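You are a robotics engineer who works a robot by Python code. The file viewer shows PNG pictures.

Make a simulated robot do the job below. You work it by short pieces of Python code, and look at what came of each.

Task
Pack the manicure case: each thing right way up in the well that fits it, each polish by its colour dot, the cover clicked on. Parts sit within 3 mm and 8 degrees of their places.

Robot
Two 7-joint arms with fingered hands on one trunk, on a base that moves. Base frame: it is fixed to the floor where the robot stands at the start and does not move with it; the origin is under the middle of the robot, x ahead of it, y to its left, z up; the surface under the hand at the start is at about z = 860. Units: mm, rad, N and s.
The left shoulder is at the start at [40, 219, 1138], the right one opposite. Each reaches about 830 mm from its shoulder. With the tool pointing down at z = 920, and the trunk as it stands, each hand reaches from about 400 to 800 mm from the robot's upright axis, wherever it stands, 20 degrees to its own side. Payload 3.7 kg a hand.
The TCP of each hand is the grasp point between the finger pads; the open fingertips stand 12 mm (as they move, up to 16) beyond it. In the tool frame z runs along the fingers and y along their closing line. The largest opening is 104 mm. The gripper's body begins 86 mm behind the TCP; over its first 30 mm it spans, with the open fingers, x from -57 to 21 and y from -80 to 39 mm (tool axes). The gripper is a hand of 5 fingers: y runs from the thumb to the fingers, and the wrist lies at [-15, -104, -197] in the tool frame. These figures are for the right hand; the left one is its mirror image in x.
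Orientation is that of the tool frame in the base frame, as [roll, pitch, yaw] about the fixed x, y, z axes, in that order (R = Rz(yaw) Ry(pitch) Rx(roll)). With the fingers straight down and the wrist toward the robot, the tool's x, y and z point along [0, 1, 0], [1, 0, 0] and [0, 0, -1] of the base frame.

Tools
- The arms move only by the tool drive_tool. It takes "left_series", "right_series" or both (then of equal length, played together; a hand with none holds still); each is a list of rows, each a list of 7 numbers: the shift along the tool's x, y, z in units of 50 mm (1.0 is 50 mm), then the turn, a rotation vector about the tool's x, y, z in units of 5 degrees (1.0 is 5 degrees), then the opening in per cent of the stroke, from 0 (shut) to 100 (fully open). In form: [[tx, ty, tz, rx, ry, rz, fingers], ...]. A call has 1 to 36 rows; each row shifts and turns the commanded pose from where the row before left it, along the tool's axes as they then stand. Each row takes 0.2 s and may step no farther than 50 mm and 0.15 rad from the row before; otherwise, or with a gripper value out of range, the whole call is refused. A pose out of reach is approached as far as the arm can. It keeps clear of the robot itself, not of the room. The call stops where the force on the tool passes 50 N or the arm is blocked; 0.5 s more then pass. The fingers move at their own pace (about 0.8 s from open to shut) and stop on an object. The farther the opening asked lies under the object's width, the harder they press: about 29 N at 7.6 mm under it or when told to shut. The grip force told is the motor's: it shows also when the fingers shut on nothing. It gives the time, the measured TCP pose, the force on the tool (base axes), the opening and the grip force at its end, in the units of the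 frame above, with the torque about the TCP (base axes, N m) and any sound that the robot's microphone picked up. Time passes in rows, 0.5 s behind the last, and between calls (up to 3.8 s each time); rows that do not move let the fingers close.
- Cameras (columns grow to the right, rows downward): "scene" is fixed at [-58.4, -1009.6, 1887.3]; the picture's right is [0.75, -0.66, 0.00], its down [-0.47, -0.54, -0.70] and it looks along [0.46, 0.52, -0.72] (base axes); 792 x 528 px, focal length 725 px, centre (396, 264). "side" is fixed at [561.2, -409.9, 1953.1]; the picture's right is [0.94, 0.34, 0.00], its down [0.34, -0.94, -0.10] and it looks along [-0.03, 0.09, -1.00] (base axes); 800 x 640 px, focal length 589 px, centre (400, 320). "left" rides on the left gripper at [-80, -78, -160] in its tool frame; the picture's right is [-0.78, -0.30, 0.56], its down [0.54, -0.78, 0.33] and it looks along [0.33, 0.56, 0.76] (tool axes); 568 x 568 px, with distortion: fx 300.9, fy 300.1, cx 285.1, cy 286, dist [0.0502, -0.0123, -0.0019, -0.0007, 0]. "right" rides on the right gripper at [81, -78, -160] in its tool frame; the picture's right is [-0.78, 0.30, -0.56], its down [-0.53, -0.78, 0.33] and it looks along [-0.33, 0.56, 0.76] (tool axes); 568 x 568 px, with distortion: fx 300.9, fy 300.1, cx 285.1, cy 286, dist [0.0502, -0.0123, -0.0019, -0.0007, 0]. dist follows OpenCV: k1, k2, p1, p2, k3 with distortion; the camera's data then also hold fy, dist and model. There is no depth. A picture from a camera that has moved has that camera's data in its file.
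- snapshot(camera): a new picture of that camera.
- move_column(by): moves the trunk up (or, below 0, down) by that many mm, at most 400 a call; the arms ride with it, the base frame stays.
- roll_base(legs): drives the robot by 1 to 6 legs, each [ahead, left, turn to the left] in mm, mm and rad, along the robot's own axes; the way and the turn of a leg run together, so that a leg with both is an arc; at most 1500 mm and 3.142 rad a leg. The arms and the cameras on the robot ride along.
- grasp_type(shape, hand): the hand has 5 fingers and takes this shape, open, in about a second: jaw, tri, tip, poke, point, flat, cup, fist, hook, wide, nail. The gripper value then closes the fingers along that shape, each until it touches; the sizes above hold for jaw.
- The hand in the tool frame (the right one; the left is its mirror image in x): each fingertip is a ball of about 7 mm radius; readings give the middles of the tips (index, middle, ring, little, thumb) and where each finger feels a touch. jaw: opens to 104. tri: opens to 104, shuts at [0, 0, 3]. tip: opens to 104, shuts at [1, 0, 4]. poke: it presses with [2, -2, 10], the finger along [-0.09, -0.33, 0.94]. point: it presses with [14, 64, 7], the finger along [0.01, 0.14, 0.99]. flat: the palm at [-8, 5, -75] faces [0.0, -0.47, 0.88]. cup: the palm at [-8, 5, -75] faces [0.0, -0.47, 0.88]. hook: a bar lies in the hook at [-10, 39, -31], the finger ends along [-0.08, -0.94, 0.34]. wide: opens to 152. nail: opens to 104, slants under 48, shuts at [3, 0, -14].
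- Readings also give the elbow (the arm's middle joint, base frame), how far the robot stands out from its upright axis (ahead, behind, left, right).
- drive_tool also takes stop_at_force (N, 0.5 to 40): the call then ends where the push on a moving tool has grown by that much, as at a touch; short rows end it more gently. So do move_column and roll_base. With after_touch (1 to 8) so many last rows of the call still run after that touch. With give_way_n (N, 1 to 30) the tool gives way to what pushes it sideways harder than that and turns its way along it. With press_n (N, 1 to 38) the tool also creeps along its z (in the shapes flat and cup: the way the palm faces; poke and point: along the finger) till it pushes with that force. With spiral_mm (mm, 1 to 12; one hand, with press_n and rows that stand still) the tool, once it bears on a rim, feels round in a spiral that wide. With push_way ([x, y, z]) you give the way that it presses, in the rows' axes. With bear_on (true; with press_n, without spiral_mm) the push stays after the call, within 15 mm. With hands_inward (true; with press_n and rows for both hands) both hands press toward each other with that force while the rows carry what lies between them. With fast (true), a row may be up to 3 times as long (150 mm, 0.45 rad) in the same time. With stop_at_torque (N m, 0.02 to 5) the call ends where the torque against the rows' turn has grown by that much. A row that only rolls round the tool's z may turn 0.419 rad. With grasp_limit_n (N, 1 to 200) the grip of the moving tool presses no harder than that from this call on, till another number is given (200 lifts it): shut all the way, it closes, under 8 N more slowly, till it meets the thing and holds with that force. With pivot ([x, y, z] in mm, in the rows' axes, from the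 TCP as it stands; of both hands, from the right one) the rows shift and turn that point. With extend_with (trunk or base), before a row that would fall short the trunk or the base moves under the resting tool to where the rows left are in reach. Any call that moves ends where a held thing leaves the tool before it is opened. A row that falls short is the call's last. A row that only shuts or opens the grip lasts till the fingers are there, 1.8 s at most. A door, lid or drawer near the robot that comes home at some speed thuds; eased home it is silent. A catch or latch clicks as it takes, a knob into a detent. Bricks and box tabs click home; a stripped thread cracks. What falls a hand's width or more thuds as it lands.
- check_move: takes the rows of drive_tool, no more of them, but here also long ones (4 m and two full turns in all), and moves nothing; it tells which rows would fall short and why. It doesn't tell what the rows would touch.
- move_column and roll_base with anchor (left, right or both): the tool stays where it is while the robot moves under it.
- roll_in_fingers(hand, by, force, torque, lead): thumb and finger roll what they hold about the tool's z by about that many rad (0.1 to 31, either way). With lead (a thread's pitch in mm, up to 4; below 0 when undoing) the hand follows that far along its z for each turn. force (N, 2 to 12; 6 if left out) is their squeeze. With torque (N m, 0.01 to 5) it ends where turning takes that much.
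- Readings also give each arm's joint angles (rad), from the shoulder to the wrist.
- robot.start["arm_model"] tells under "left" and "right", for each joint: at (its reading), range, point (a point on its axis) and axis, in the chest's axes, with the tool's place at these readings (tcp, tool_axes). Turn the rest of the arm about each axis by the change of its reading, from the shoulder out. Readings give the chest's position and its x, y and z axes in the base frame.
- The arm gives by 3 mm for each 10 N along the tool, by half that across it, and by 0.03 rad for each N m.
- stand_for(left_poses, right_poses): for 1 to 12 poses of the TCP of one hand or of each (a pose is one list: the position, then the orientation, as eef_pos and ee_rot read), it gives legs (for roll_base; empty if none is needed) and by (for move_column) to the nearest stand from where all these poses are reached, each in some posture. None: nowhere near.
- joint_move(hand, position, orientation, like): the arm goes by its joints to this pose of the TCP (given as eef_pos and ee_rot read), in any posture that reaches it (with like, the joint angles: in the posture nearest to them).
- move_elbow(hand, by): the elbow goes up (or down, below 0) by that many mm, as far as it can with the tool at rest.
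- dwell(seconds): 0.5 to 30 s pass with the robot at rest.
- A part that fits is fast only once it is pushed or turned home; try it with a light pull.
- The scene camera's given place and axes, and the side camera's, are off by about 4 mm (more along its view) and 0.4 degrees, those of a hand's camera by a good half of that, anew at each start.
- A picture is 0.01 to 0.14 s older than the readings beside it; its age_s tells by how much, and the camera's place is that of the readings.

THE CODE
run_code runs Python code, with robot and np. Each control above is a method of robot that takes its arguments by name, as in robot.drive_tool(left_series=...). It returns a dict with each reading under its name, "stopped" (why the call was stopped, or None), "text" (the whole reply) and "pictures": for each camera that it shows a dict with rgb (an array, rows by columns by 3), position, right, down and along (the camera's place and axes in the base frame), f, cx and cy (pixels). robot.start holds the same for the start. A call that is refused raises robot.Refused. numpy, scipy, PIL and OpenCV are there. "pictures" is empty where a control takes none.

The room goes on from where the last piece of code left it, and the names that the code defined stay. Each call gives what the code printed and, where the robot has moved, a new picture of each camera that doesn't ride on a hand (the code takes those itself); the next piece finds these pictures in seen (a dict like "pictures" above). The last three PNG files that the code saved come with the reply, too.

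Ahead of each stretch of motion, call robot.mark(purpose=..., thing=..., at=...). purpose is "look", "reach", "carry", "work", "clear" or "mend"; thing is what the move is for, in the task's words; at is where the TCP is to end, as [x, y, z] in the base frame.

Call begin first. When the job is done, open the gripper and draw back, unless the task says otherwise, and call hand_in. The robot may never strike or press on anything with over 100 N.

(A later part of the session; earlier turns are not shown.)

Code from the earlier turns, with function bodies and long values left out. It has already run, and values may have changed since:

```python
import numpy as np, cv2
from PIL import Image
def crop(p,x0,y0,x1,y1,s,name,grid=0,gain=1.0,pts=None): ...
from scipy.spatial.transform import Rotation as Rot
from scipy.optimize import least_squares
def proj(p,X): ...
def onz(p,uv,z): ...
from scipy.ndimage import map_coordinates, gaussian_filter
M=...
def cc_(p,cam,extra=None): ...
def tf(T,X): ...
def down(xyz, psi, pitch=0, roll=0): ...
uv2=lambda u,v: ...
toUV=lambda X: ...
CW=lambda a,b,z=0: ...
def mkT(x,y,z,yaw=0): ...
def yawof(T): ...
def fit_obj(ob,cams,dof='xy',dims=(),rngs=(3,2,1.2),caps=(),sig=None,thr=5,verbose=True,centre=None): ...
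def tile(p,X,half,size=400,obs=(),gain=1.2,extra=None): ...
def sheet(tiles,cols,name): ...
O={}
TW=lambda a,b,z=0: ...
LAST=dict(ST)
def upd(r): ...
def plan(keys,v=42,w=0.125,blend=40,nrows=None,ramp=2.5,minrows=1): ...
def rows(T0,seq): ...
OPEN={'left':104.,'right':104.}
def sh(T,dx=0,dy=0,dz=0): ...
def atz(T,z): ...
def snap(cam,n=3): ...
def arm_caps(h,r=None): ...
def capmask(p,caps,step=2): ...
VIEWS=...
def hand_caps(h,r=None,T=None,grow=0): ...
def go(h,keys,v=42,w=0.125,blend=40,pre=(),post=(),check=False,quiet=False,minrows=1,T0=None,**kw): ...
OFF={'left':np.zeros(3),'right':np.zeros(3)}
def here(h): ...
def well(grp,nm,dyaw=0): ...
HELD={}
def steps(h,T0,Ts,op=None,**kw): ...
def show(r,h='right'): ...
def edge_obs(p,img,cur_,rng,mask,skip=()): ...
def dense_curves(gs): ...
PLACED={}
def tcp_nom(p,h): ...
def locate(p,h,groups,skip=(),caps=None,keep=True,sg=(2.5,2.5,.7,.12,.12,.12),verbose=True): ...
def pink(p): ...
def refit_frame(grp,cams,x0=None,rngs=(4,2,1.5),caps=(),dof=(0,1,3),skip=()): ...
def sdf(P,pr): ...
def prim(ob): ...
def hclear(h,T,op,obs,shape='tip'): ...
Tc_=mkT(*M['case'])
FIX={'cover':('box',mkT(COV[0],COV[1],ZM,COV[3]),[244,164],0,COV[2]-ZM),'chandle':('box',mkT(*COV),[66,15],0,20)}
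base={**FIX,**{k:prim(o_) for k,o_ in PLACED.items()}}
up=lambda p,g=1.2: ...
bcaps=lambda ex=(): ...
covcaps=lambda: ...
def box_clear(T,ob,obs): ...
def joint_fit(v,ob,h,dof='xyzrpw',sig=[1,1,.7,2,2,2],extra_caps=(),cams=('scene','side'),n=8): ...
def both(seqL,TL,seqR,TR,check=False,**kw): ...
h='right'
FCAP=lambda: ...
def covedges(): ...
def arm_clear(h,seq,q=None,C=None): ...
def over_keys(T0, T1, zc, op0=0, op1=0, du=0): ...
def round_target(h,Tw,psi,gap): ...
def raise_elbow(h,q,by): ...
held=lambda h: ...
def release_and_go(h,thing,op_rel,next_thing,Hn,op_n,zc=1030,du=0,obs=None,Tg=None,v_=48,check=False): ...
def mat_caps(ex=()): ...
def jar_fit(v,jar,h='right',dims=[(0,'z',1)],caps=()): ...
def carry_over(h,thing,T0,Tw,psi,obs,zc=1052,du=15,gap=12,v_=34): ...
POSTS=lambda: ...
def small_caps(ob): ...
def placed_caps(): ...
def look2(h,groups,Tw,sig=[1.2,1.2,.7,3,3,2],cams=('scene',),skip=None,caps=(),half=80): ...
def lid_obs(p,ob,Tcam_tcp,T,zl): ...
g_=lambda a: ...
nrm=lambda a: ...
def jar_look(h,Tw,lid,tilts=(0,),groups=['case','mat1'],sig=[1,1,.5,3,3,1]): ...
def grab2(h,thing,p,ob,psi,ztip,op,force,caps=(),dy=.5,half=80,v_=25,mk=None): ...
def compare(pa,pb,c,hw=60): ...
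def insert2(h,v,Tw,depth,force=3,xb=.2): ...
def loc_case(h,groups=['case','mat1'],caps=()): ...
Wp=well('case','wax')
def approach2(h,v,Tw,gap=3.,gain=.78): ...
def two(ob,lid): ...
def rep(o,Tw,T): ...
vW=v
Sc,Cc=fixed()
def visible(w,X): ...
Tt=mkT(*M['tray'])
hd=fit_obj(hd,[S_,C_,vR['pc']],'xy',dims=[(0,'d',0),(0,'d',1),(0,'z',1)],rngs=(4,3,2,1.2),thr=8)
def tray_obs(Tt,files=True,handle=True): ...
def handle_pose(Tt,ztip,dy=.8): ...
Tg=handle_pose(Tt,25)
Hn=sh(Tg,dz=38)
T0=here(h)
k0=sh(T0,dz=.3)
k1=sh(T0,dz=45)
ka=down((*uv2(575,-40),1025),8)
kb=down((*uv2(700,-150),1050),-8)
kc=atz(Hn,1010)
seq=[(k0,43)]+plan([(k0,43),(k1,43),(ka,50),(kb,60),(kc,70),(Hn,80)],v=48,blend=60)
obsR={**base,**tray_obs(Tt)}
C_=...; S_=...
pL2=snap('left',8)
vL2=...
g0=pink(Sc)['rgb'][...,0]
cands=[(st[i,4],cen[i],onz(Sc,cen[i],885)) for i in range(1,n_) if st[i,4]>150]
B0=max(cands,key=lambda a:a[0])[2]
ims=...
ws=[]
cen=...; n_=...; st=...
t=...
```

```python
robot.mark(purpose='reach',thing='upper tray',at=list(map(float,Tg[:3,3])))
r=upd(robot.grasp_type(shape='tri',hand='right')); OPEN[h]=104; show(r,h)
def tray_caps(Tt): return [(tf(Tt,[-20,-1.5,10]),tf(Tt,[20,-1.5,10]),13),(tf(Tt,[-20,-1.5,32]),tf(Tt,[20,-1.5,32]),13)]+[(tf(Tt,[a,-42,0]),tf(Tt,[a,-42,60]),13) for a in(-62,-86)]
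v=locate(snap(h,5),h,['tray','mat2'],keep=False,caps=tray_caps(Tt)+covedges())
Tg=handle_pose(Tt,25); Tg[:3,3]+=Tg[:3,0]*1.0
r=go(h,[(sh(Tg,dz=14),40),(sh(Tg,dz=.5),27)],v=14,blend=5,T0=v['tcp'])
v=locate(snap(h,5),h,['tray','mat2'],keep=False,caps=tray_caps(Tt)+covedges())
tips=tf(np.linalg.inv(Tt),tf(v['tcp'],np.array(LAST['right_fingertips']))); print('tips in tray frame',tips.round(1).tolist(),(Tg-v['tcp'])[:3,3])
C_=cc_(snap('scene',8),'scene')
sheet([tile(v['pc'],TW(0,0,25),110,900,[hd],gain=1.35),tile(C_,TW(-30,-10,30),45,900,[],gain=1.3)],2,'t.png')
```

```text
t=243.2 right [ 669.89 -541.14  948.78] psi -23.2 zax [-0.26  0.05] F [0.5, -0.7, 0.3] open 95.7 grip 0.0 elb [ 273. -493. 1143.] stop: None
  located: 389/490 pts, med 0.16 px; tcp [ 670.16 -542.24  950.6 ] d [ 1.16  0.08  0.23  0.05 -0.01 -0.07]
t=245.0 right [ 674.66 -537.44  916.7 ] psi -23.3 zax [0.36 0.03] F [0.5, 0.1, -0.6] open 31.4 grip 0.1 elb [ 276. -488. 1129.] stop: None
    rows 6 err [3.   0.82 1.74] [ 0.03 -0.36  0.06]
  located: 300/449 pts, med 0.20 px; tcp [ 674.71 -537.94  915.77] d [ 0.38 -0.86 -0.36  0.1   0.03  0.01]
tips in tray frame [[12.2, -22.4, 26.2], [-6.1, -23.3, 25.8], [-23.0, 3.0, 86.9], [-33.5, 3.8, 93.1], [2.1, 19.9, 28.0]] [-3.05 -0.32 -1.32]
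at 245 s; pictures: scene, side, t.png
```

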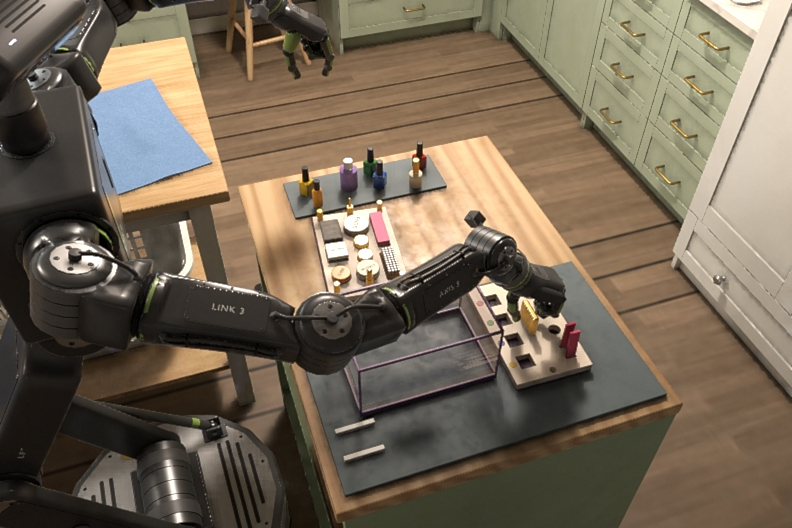

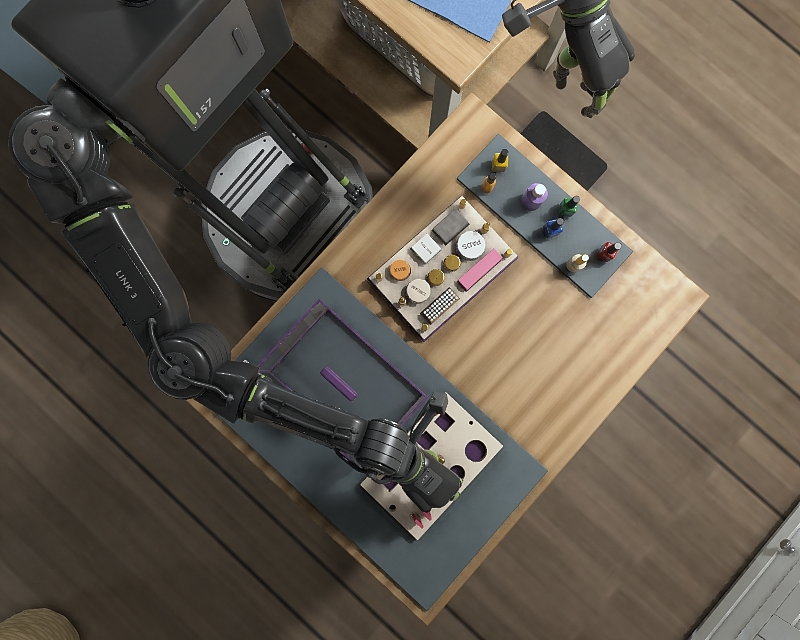

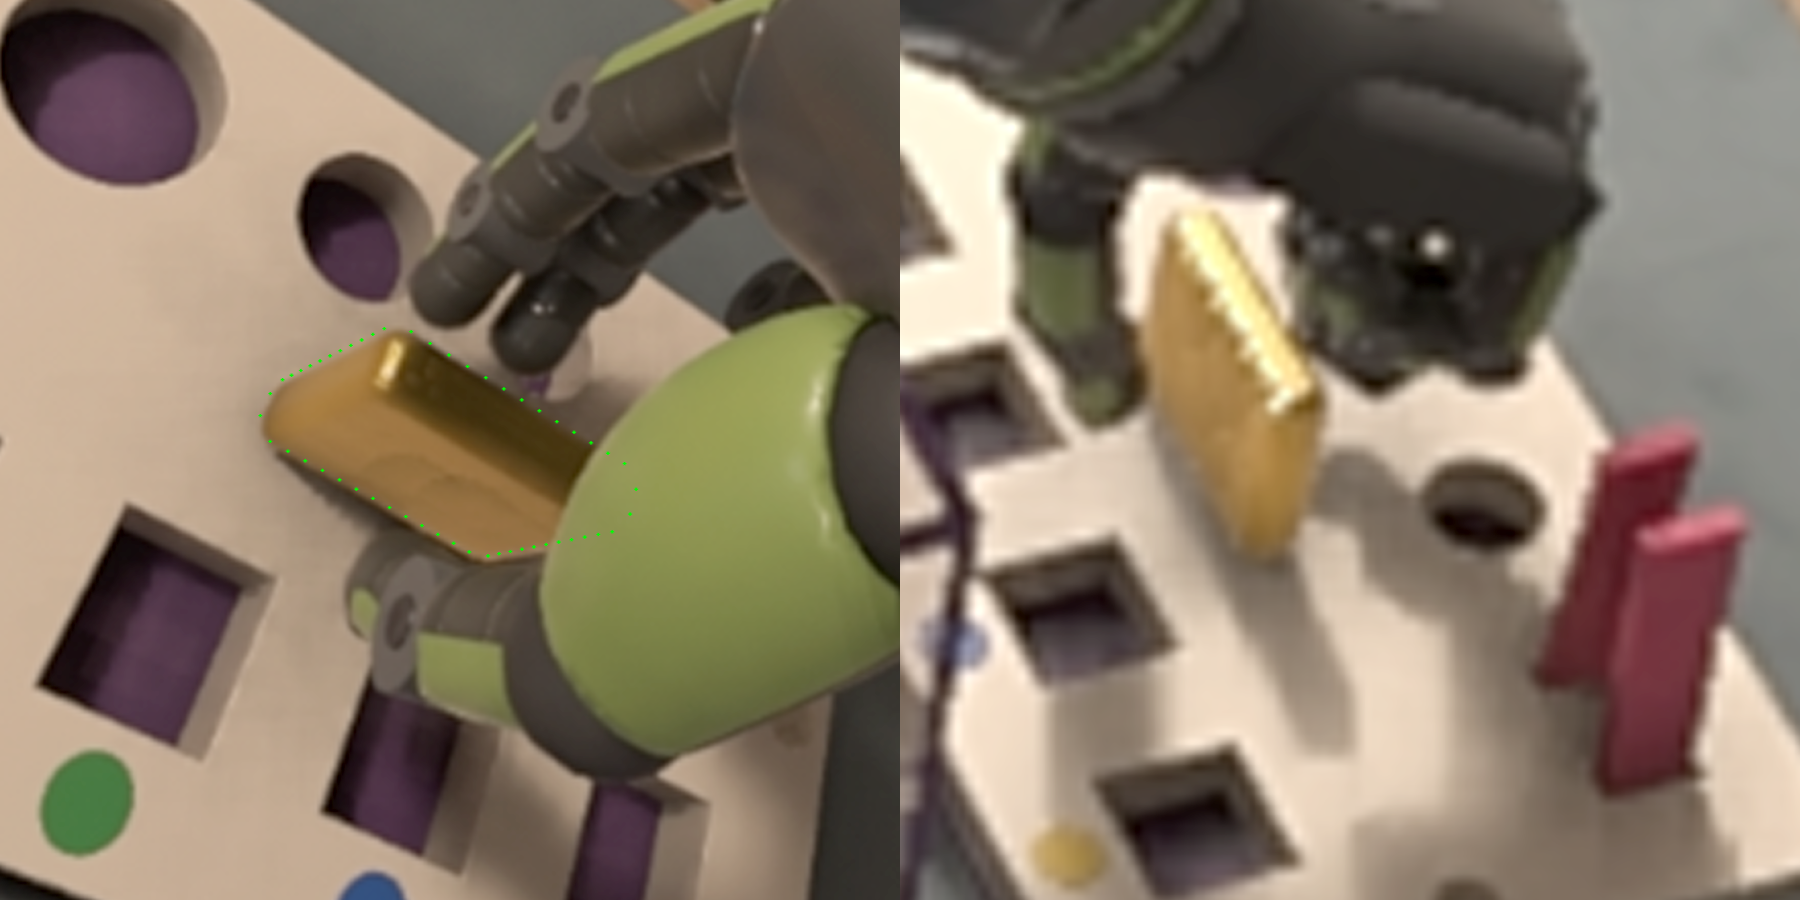

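```python
T0=v['tcp']; T1=sh(T0,*(T0[:3,0]*-1.8+T0[:3,1]*-.8+[0,0,-1.2]))
r=upd(robot.drive_tool(right_series=rows(T0,[(T1,27),(T1,0)]),grasp_limit_n=18)); OPEN[h]=0; show(r,h); print(r['right_fingertips'],r['right_moment'])
p=snap(h,6); pgT=p
v=locate(p,h,['mat2','table'],keep=False,caps=tray_caps(Tt)+covedges()+[(tf(Tt,[-90,b,-5]),tf(Tt,[90,b,-5]),34) for b in(-45,0,45)],sg=(1.2,1.2,.7,.12,.12,.12))
M_old=M['tray'].copy(); S_=cc_(snap('side',8),'side'); C_=cc_(snap('scene',8),'scene')
refit_frame('tray',[S_,C_],caps=tray_caps(Tt)+arm_caps(h)+covedges()); print('tray moved',M['tray']-M_old)
Tt=mkT(*M['tray']); v=locate(p,h,['tray','mat2'],keep=False,caps=tray_caps(Tt)+covedges())
ts=np.array([t for t in r['right_touch'] if t is not None]); print(tf(np.linalg.inv(Tt),tf(v['tcp'],ts)).round(1))
X=np.concatenate([c_[0] for c_ in dense_curves(['tray']).values()])
sheet([tile(v['pc'],TW(20,0,10),200,1000,[],gain=1.35,extra=X)],1,'t.png')
```

```text
t=246.5 right [ 672.21 -538.84  912.57] psi -23.3 zax [0.36 0.03] F [-1.0, 0.3, -0.3] open 5.7 grip 17.7 elb [ 275. -487. 1130.] stop: None
    ['right_touch: [[8.0, 3.4, 3.6], [-8.4, 2.6, 4.6], -, -, [-0.4, -9.2, 3.8]]']
[[8.5, 8.2, 3.9], [-8.6, 8.3, 4.4], [-25.0, -6.7, -58.2], [-36.0, -7.6, -63.5], [-0.3, -13.7, 3.1]] [-0.03, 0.01, -0.02]
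  located: 72/74 pts, med 0.09 px; tcp [ 672.76 -538.88  913.31] d [ 0.39 -0.15 -0.09  0.03 -0.06 -0.04]
tray [ 668.78 -537.88  885.76   66.72] 563 med 0.08
tray moved [-0.32  0.52  0.    0.03]
  located: 329/469 pts, med 0.22 px; tcp [ 673.11 -538.83  913.31] d [ 0.73 -0.1  -0.09  0.03  0.02 -0.04]
[[ 8.9 -7.8 24. ]
 [-7.5 -7.  22.9]
 [ 0.4  4.8 23.7]]
at 246 s; pictures: scene, side, t.png
```

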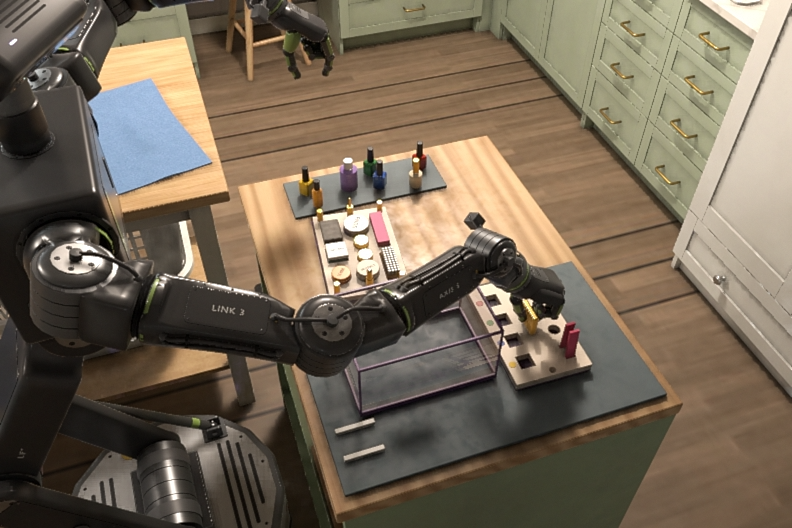

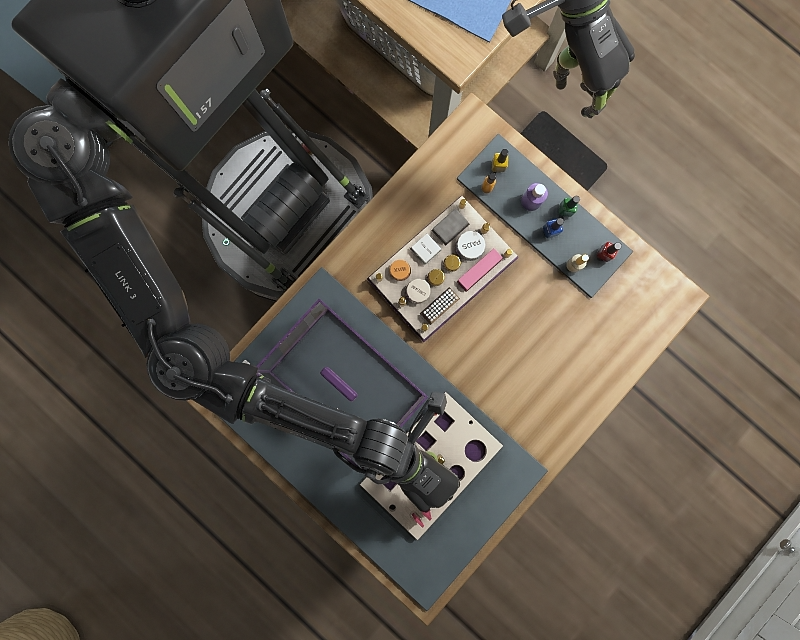

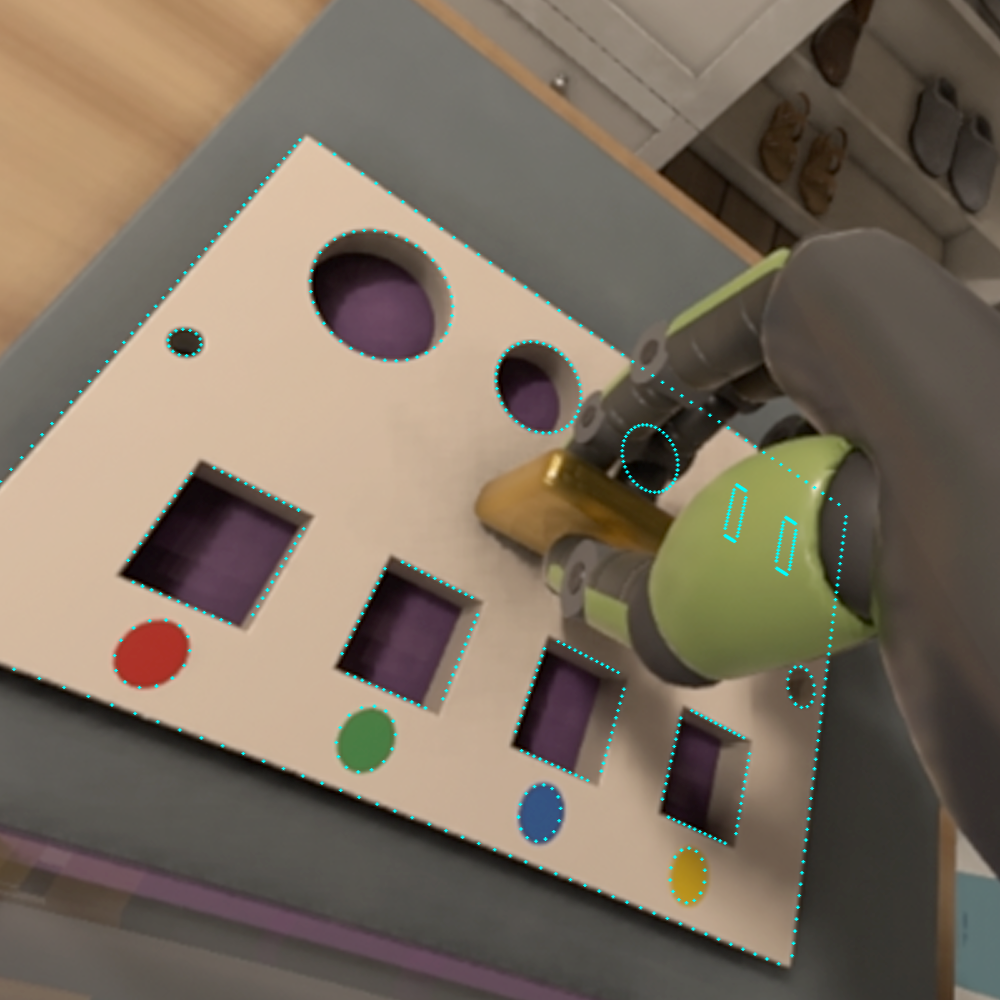

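```python
import inspect
from PIL import Image
ps=snap('scene',4); pd=snap('side',4); pr=snap('right',4)
Image.fromarray(np.clip(ps['rgb'],0,255).astype(np.uint8)).resize((1584,1056),Image.LANCZOS).save('a.png')
Image.fromarray(np.clip(pd['rgb'],0,255).astype(np.uint8)).resize((1600,1280),Image.LANCZOS).save('b.png')
Image.fromarray(np.clip(pr['rgb'],0,255).astype(np.uint8)).resize((1136,1136),Image.LANCZOS).save('c.png')
print(LAST['clock'], here('right'), v['tcp'], OPEN, OFF)
print({k:(M[k]) for k in M if k.startswith(('tray','case'))})
print([ (o.get('name') if isinstance(o,dict) else o) for o in FIX][:30])
```

```text
246.5 [[   0.39    0.92    0.01  673.11]
 [   0.92   -0.39    0.   -538.83]
 [   0.      0.01   -1.    913.31]
 [   0.      0.      0.      1.  ]] [[   0.39    0.92    0.01  673.11]
 [   0.92   -0.39    0.   -538.83]
 [   0.      0.     -1.    913.31]
 [   0.      0.      0.      1.  ]] {'left': 40.0, 'right': 0} {'left': array([-0.57,  0.84,  0.14]), 'right': array([ 0.51, -0.23,  0.81])}
{'case': array([ 568.45, -191.08,  879.33,   61.62]), 'case.out': array([234.11, 153.74]), 'case.pum': array([60.15, 46.3 , 61.42, 39.45]), 'case.tips': array([-3.1 , 46.29, 41.24, 41.34]), 'case.buf': array([ 45.2 , -50.19,  91.45,  26.25]), 'case.brush': array([-54.12, -50.19,  73.06,  29.23]), 'case.pads': array([62.25, -5.02, 53.15]), 'case.p1': array([16.02, -5.96, 30.93]), 'case.p2': array([-24.15,  -5.99,  30.96]), 'case.cream': array([-66.23,  -2.96,  44.78]), 'case.wax': array([-64.31,  47.26,  37.88]), 'tray': array([ 668.78, -537.88,  885.76,   66.72]), 'tray.out': array([225.3, 140.7]), 'tray.red': array([72.29, 36.15, 26.83, 27.29]), 'tray.green': array([24.02, 36.06, 26.87, 27.27]), 'tray.blue': array([-24.21,  36.03,  27.25,  27.26]), 'tray.yellow': array([-72.36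,  35.97,  27.2 ,  27.29]), 'tray.rem': array([ 71.88, -40.2 ,  39.42]), 'tray.top': array([ 19.9 , -42.19,  29.28]), 'tray.oil': array([-24.26, -42.19,  22.29]), 'tray.dr': array([71.77, 59.98, 12.71]), 'tray.dg': array([23.85, 59.83, 13.02]), 'tray.db': array([-24.01,  60.16,  11.64]), 'tray.dy': array([-72.15,  59.99,  11.78]), 'tray.h1': array([103.26,   0.12,   6.6 ]), 'tray.h2': array([-102.46,   -0.25,   12.12]), 'tray.s1': array([-62.06, -42.29,   5.59,  19.42]), 'tray.s2': array([-86.35, -42.27,   6.32,  19.5 ])}
['cover', 'chandle', 'post-103-62', 'post-103+62', 'post+103-62', 'post+103+62', 'pinthin', 'pinthick']
at 246 s; pictures: a.png, b.png, c.png
```

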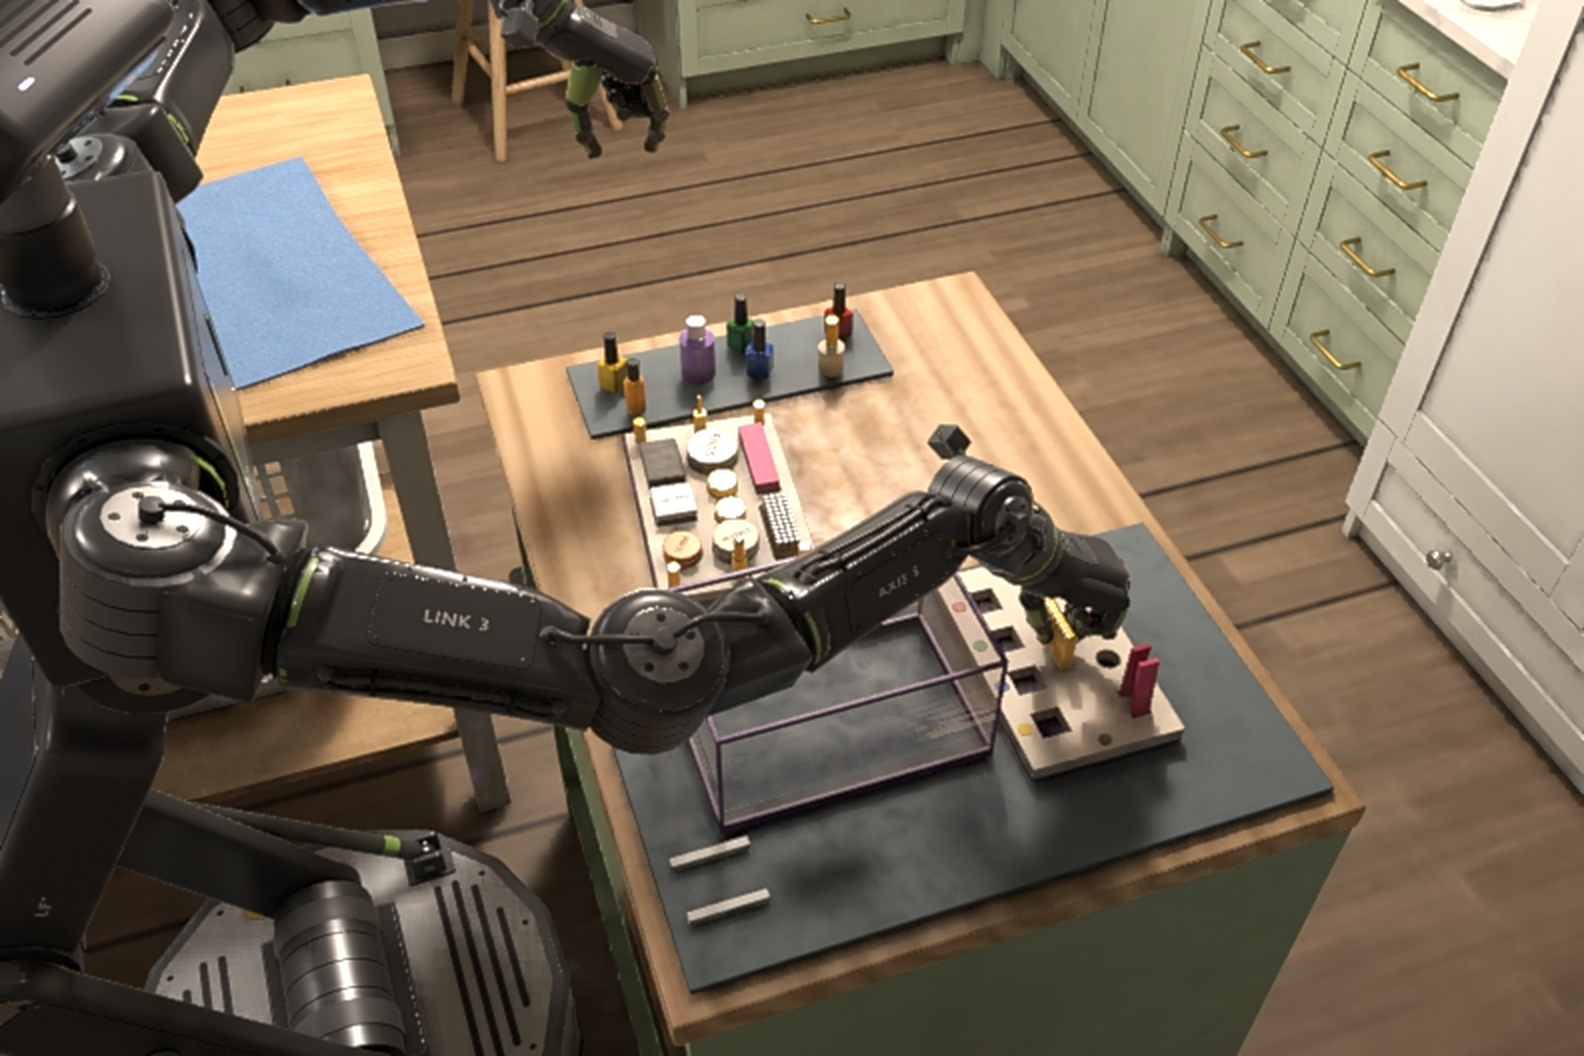

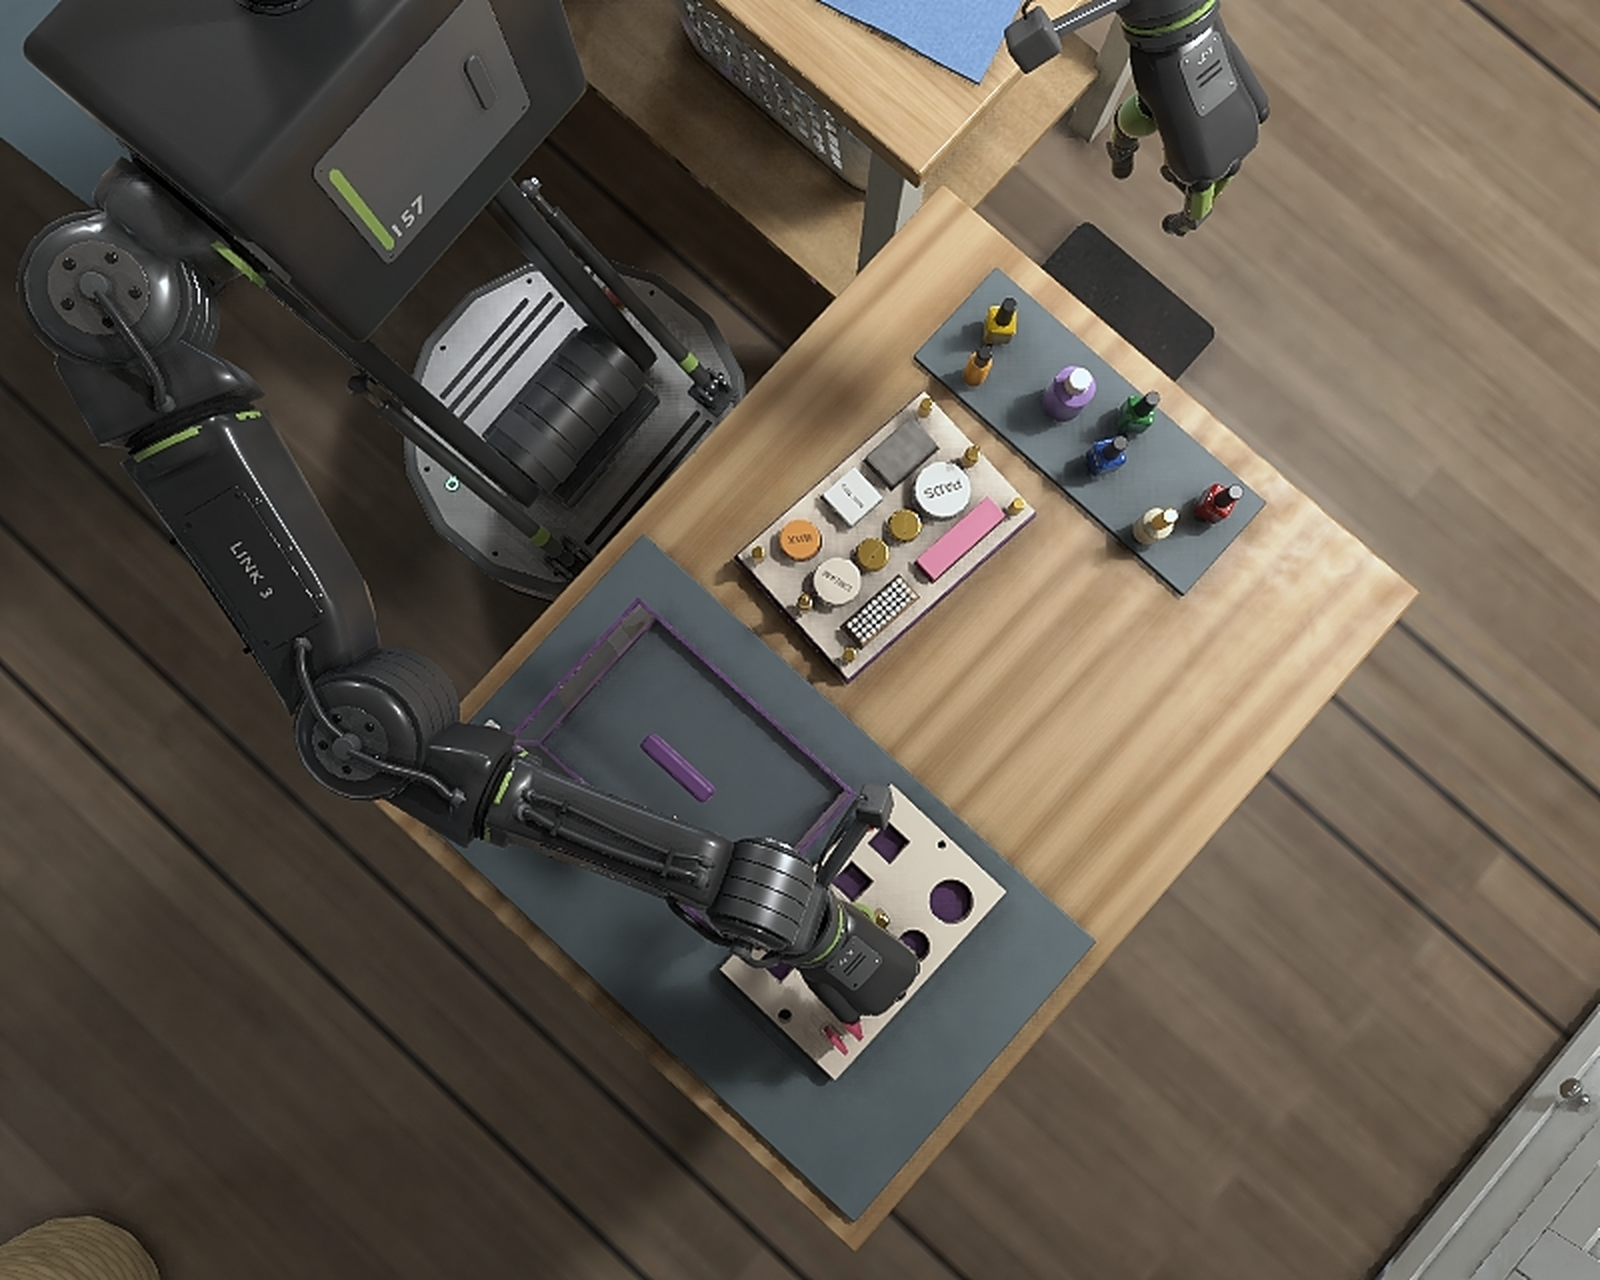

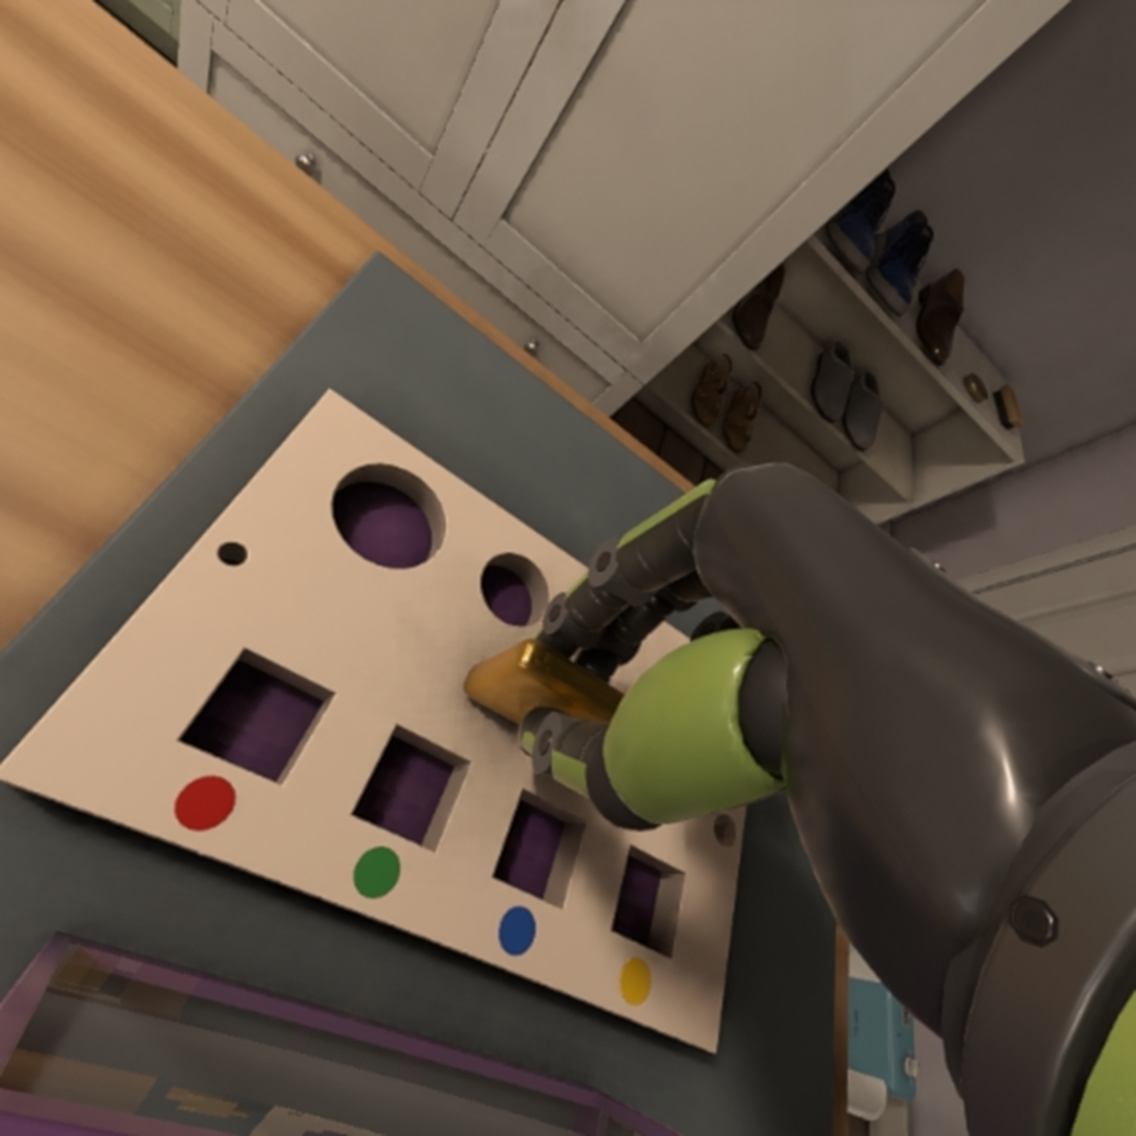

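```python
h='right'
Tt=mkT(*M['tray']); Tg0=v['tcp'].copy(); GT=np.linalg.inv(Tg0)@Tt
Tc_=mkT(*M['case'])
TtW=Tc_@mkT(.1,.17,924.1-M['case'][2],-.16)
print(TtW[:3,3],yawof(TtW),toUV(TtW[:3,3]),toUV(Tt[:3,3]))
def trayT(u,v_,zb,yaw): return mkT(*uv2(u,v_),zb+18.6,yaw)
def tkey(T): return (T@np.linalg.inv(GT),0)
k_l=sh(Tt,dz=25)
u0,v0=toUV(Tt[:3,3])[:2]; u1,v1=toUV(TtW[:3,3])[:2]
keysT=[tkey(trayT(u0,v0+5,1024,66.7)),tkey(trayT(740,-115,1026,64.5)),tkey(trayT(u1+15,v1-25,1020,61.8)),tkey(sh(TtW,dz=40))]
T0=k_l@np.linalg.inv(GT)
seq=plan([(T0,0)]+keysT,v=30,w=.1,blend=50)
trayob=dict(name='tray',T=Tt,parts=[dict(k='box',d=[225.3,140.7],z=[0,0.1])])
def tray_clear(T):
    xy=np.array([[x,y] for x in np.linspace(-112.6,112.6,24) for y in np.linspace(-70.3,70.3,15)]); P=tf(T,np.r_[np.c_[xy,np.full(len(xy),-18.6)],np.c_[xy,np.zeros(len(xy))]])
    dd={k:sdf(P,pr).min() for k,pr in FIX.items()}; k=min(dd,key=dd.get); return round(float(dd[k]),1),k
for T,o in seq: print(toUV((T@GT)[:3,3]).round(0),round((T@GT)[2,3]-18.6),tray_clear(T@GT))
full=[(sh(Tg0,dz=z),0) for z in (3,10,19,25)]+seq
arm_clear(h,full)
print(len(full),robot.check_move(right_series=rows(Tg0,full)[:36])['text'])
```

```text
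[ 568.35 -190.91  924.1 ] 61.459352374117074 [598.36  37.78] [ 822.35 -245.6 ]
[ 822. -245.] 898 (18.8, 'cover')
[ 822. -245.] 916 (18.8, 'cover')
[ 822. -244.] 943 (18.7, 'cover')
[ 822. -243.] 973 (18.6, 'cover')
[ 819. -237.] 1001 (17.0, 'cover')
[ 808. -219.] 1020 (25.7, 'cover')
[ 792. -195.] 1025 (29.7, 'cover')
[ 776. -170.] 1025 (30.1, 'cover')
[ 760. -146.] 1025 (30.5, 'cover')
[ 742. -122.] 1025 (25.8, 'chandle')
[ 724. -100.] 1025 (29.3, 'chandle')
[703. -78.] 1024 (29.3, 'cover')
[683. -57.] 1023 (28.3, 'cover')
[662. -36.] 1022 (27.9, 'cover')
[642. -16.] 1021 (36.6, 'cover')
[622.   5.] 1013 (49.1, 'cover')
[609.  21.] 993 (61.8, 'cover')
[603.  30.] 967 (39.0, 'pinthick')
[599.  36.] 951 (22.6, 'pinthin')
[598.  38.] 946 (17.2, 'pinthin')
  arm: forearm 56 upper 87 end 99 93 elbow z [1130, 1133, 1137, 1140, 1142, 1150, 1162, 1176, 1189, 1196, 1195, 1193, 1192, 1191, 1189, 1188, 1187, 1186, 1184, 1180, 1169, 1155, 1146, 1144] err 0.0 margin 0.23
24 every row is in reach
right fingertips at the last pose, as now bent (base frame): [[584.0, -188.0, 989.0], [576.0, -202.0, 989.0], [555.0, -210.0, 1050.0], [548.0, -219.0, 1056.0], [561.0, -185.0, 989.0]]
at 246 s; pictures: scene, side
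```

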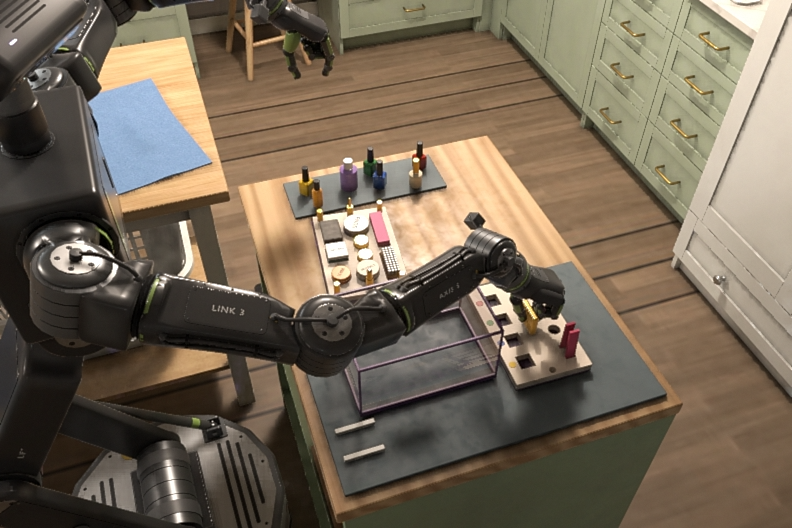

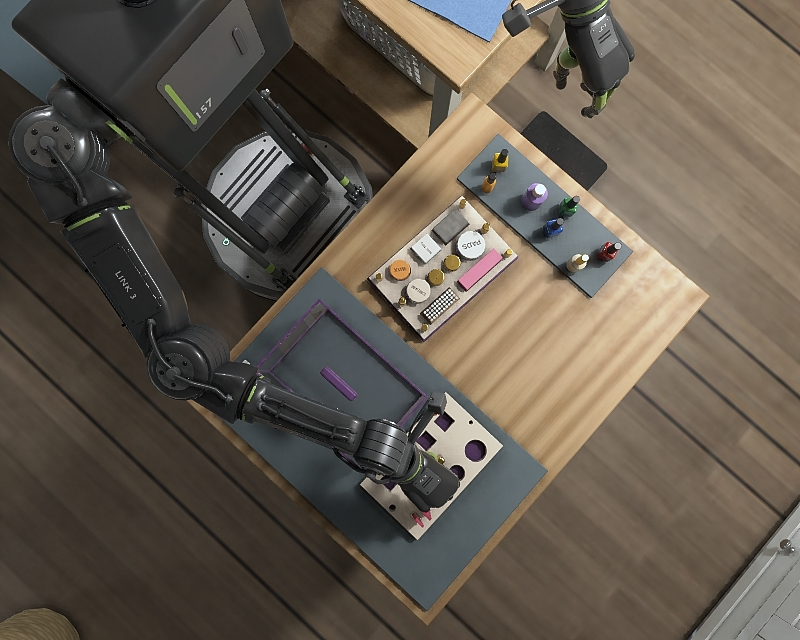

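```python
robot.mark(purpose='carry',thing='upper tray',at=list(map(float,(TtW@np.linalg.inv(GT))[:3,3])))
r=steps(h,Tg0,[sh(Tg0,dz=z) for z in (3,10,19,25)])
print(r.get('right_touch'))
p=snap('right',4)
def tray_pts():
    cs=dense_curves(['tray']); T0i=np.linalg.inv(mkT(*M['tray']))
    return {k:(tf(T0i,c[0]),c[1]@T0i[:3,:3].T) for k,c in cs.items()}
sheet(compare(pgT,p,(200,370),190),3,'a.png')
```

```text
t=248.5 right [ 673.41 -539.03  939.81] psi -23.3 zax [0.36 0.03] F [-0.4, -0.5, -4.3] open 3.9 grip 17.8 elb [ 273. -495. 1138.] stop: None
    ['right_touch: [[9.1, 3.2, 4.1], [-6.8, 2.9, 3.3], -, -, [0.3, -9.2, 2.6]]']
[[9.1, 3.2, 4.1], [-6.8, 2.9, 3.3], None, None, [0.3, -9.2, 2.6]]
at 248 s; pictures: scene, side, a.png
```

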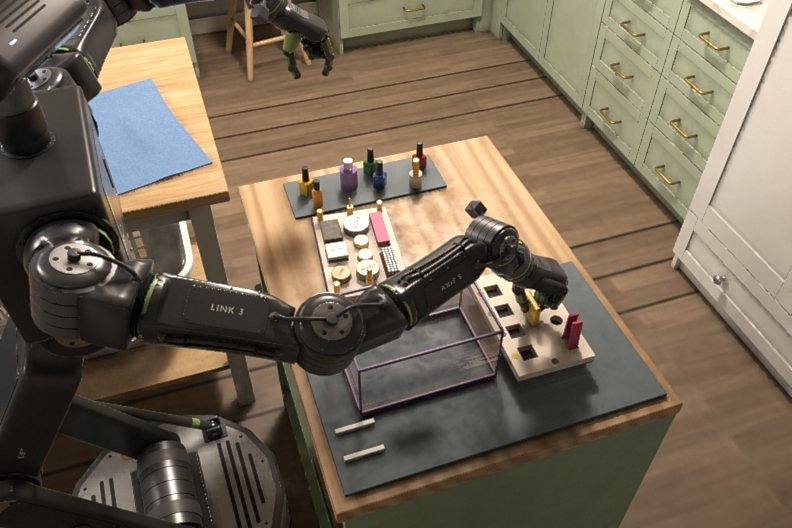

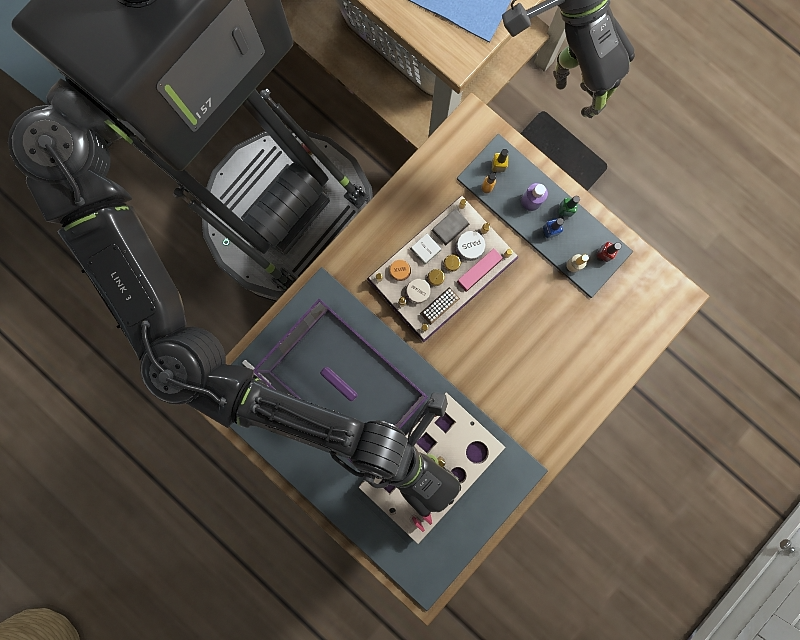

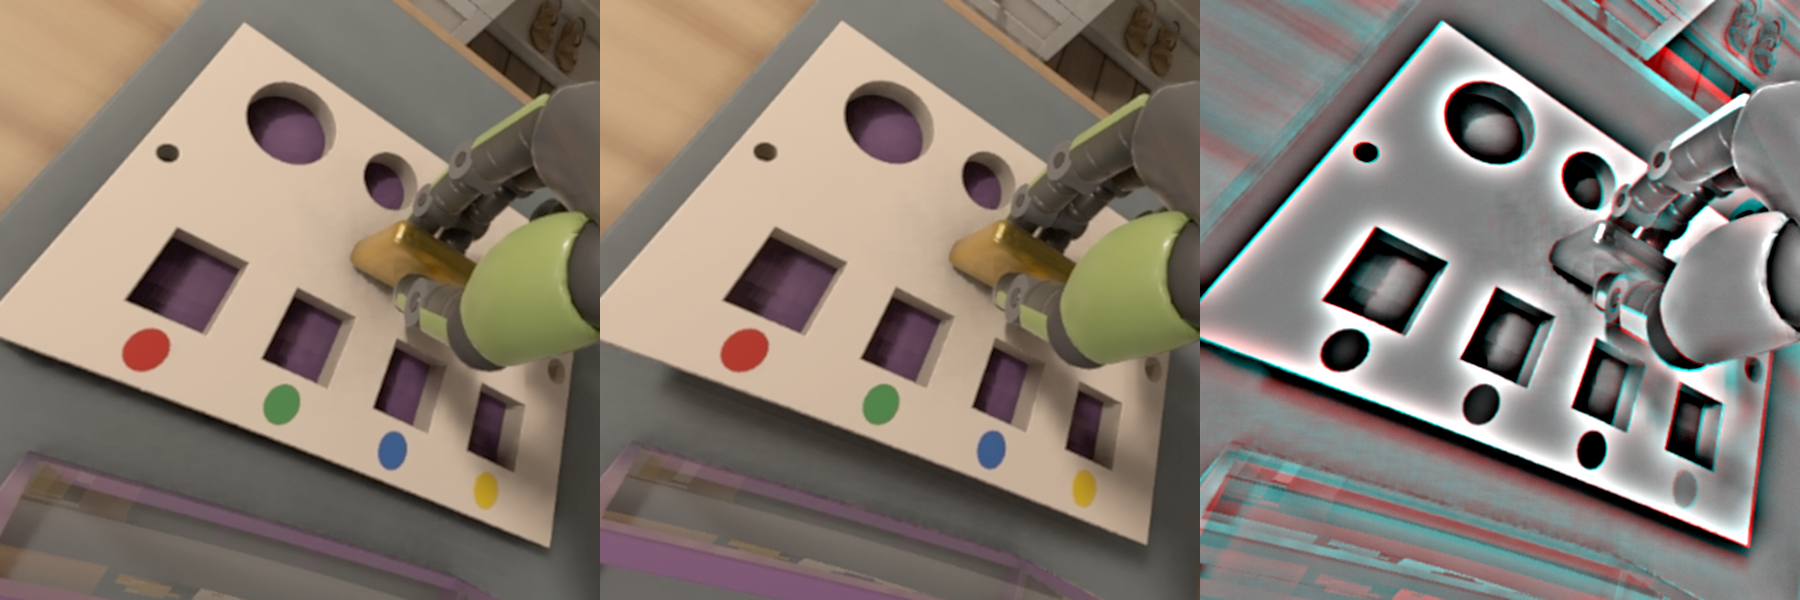

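```python
TP=tray_pts()
def tray_fit(T,cams,caps=(),rngs=(4,2,1.5),sig=(2,2,2,2,2,2),verbose=True,cen=None):
    masks=[capmask(p,list(caps),4) for p in cams]; imgs=[gaussian_filter(p['rgb'].astype(np.float32),(.4,.4,0)) for p in cams]; T0=T.copy(); x=np.zeros(6)
    def mk(x):
        T=T0.copy(); T[:3,:3]=T0[:3,:3]@Rot.from_rotvec(np.radians(x[3:])).as_matrix(); T[:3,3]+=T0[:3,:3]@x[:3]; return T
    for rng in rngs:
        T=mk(x); Ti=np.linalg.inv(T); cs={k:(tf(T,a),b@T[:3,:3].T) for k,(a,b) in TP.items()}
        ob=[edge_obs(p,im,cs,rng,m_,('tray.s1','tray.s2')) for p,im,m_ in zip(cams,imgs,masks)]
        def res(x,raw=False):
            r=[((proj(p,tf(mk(x)@Ti,X))-q)*n).sum(1) for p,(X,q,n) in zip(cams,ob)]
            if raw: return r
            r=np.concatenate(r); return np.r_[np.sign(r)*np.sqrt(np.log1p((r/max(.25,rng/6))**2))*.5,x/np.array(sig)]
        x=least_squares(res,x).x
    if verbose: print('  tray',mk(x)[:3,3],'yaw %.2f'%yawof(mk(x)),'d(own axes)',x,[(len(a),round(float(np.median(np.abs(a))),2)) for a in res(x,True) if len(a)])
    return mk(x)
def tray_in_hand(p):
    Tr=tcp_nom(p,'right'); T=Tr@GT
    T2=tray_fit(T,[cc_(p,'right')],hand_caps('right',T=Tr,grow=2)+tray_caps(T)); return np.linalg.inv(Tr)@T2
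G0=tray_in_hand(pgT); G1=tray_in_hand(p)
T0=here(h); seq=plan([(T0,0)]+keysT,v=30,w=.1,blend=50)
print(min(tray_clear(T@G1) for T,o in seq))
r=upd(robot.drive_tool(right_series=rows(T0,seq))); show(r,h); print((here(h)-seq[-1][0])[:3,3])
p=snap('right',5); G2=tray_in_hand(p)
Image.fromarray(np.clip(p['rgb'],0,255).astype(np.uint8)).resize((1136,1136),Image.LANCZOS).save('c.png')
```

```text
tray [ 667.95 -538.19  885.33] yaw 66.72 d(own axes) [-0.4  -0.06 -0.51 -0.43  0.24 -0.04] [(427, 0.22)]
  tray [ 667.91 -536.7   908.81] yaw 67.06 d(own axes) [ 0.31 -0.07 -0.84 -0.08 -0.55  0.26] [(432, 0.23)]
(15.3, 'pinthick')
t=253.4 right [ 575.31 -192.13  992.31] psi -28.5 zax [0.03 0.24] F [0.4, 0.6, -2.3] open 5.0 grip 18.4 elb [ 335. -414. 1158.] stop: None
    ['right_touch: [[7.7, 3.9, 3.8], [-9.7, 2.6, 4.2], -, -, [-0.5, -8.5, 3.2]]']
[2.74 0.12 0.66]
  tray [ 569.48 -189.38  962.63] yaw 59.20 d(own axes) [ 0.12 -0.29 -1.04  0.79 -1.43 -2.2 ] [(403, 0.3)]
at 253 s; pictures: scene, side, c.png
```

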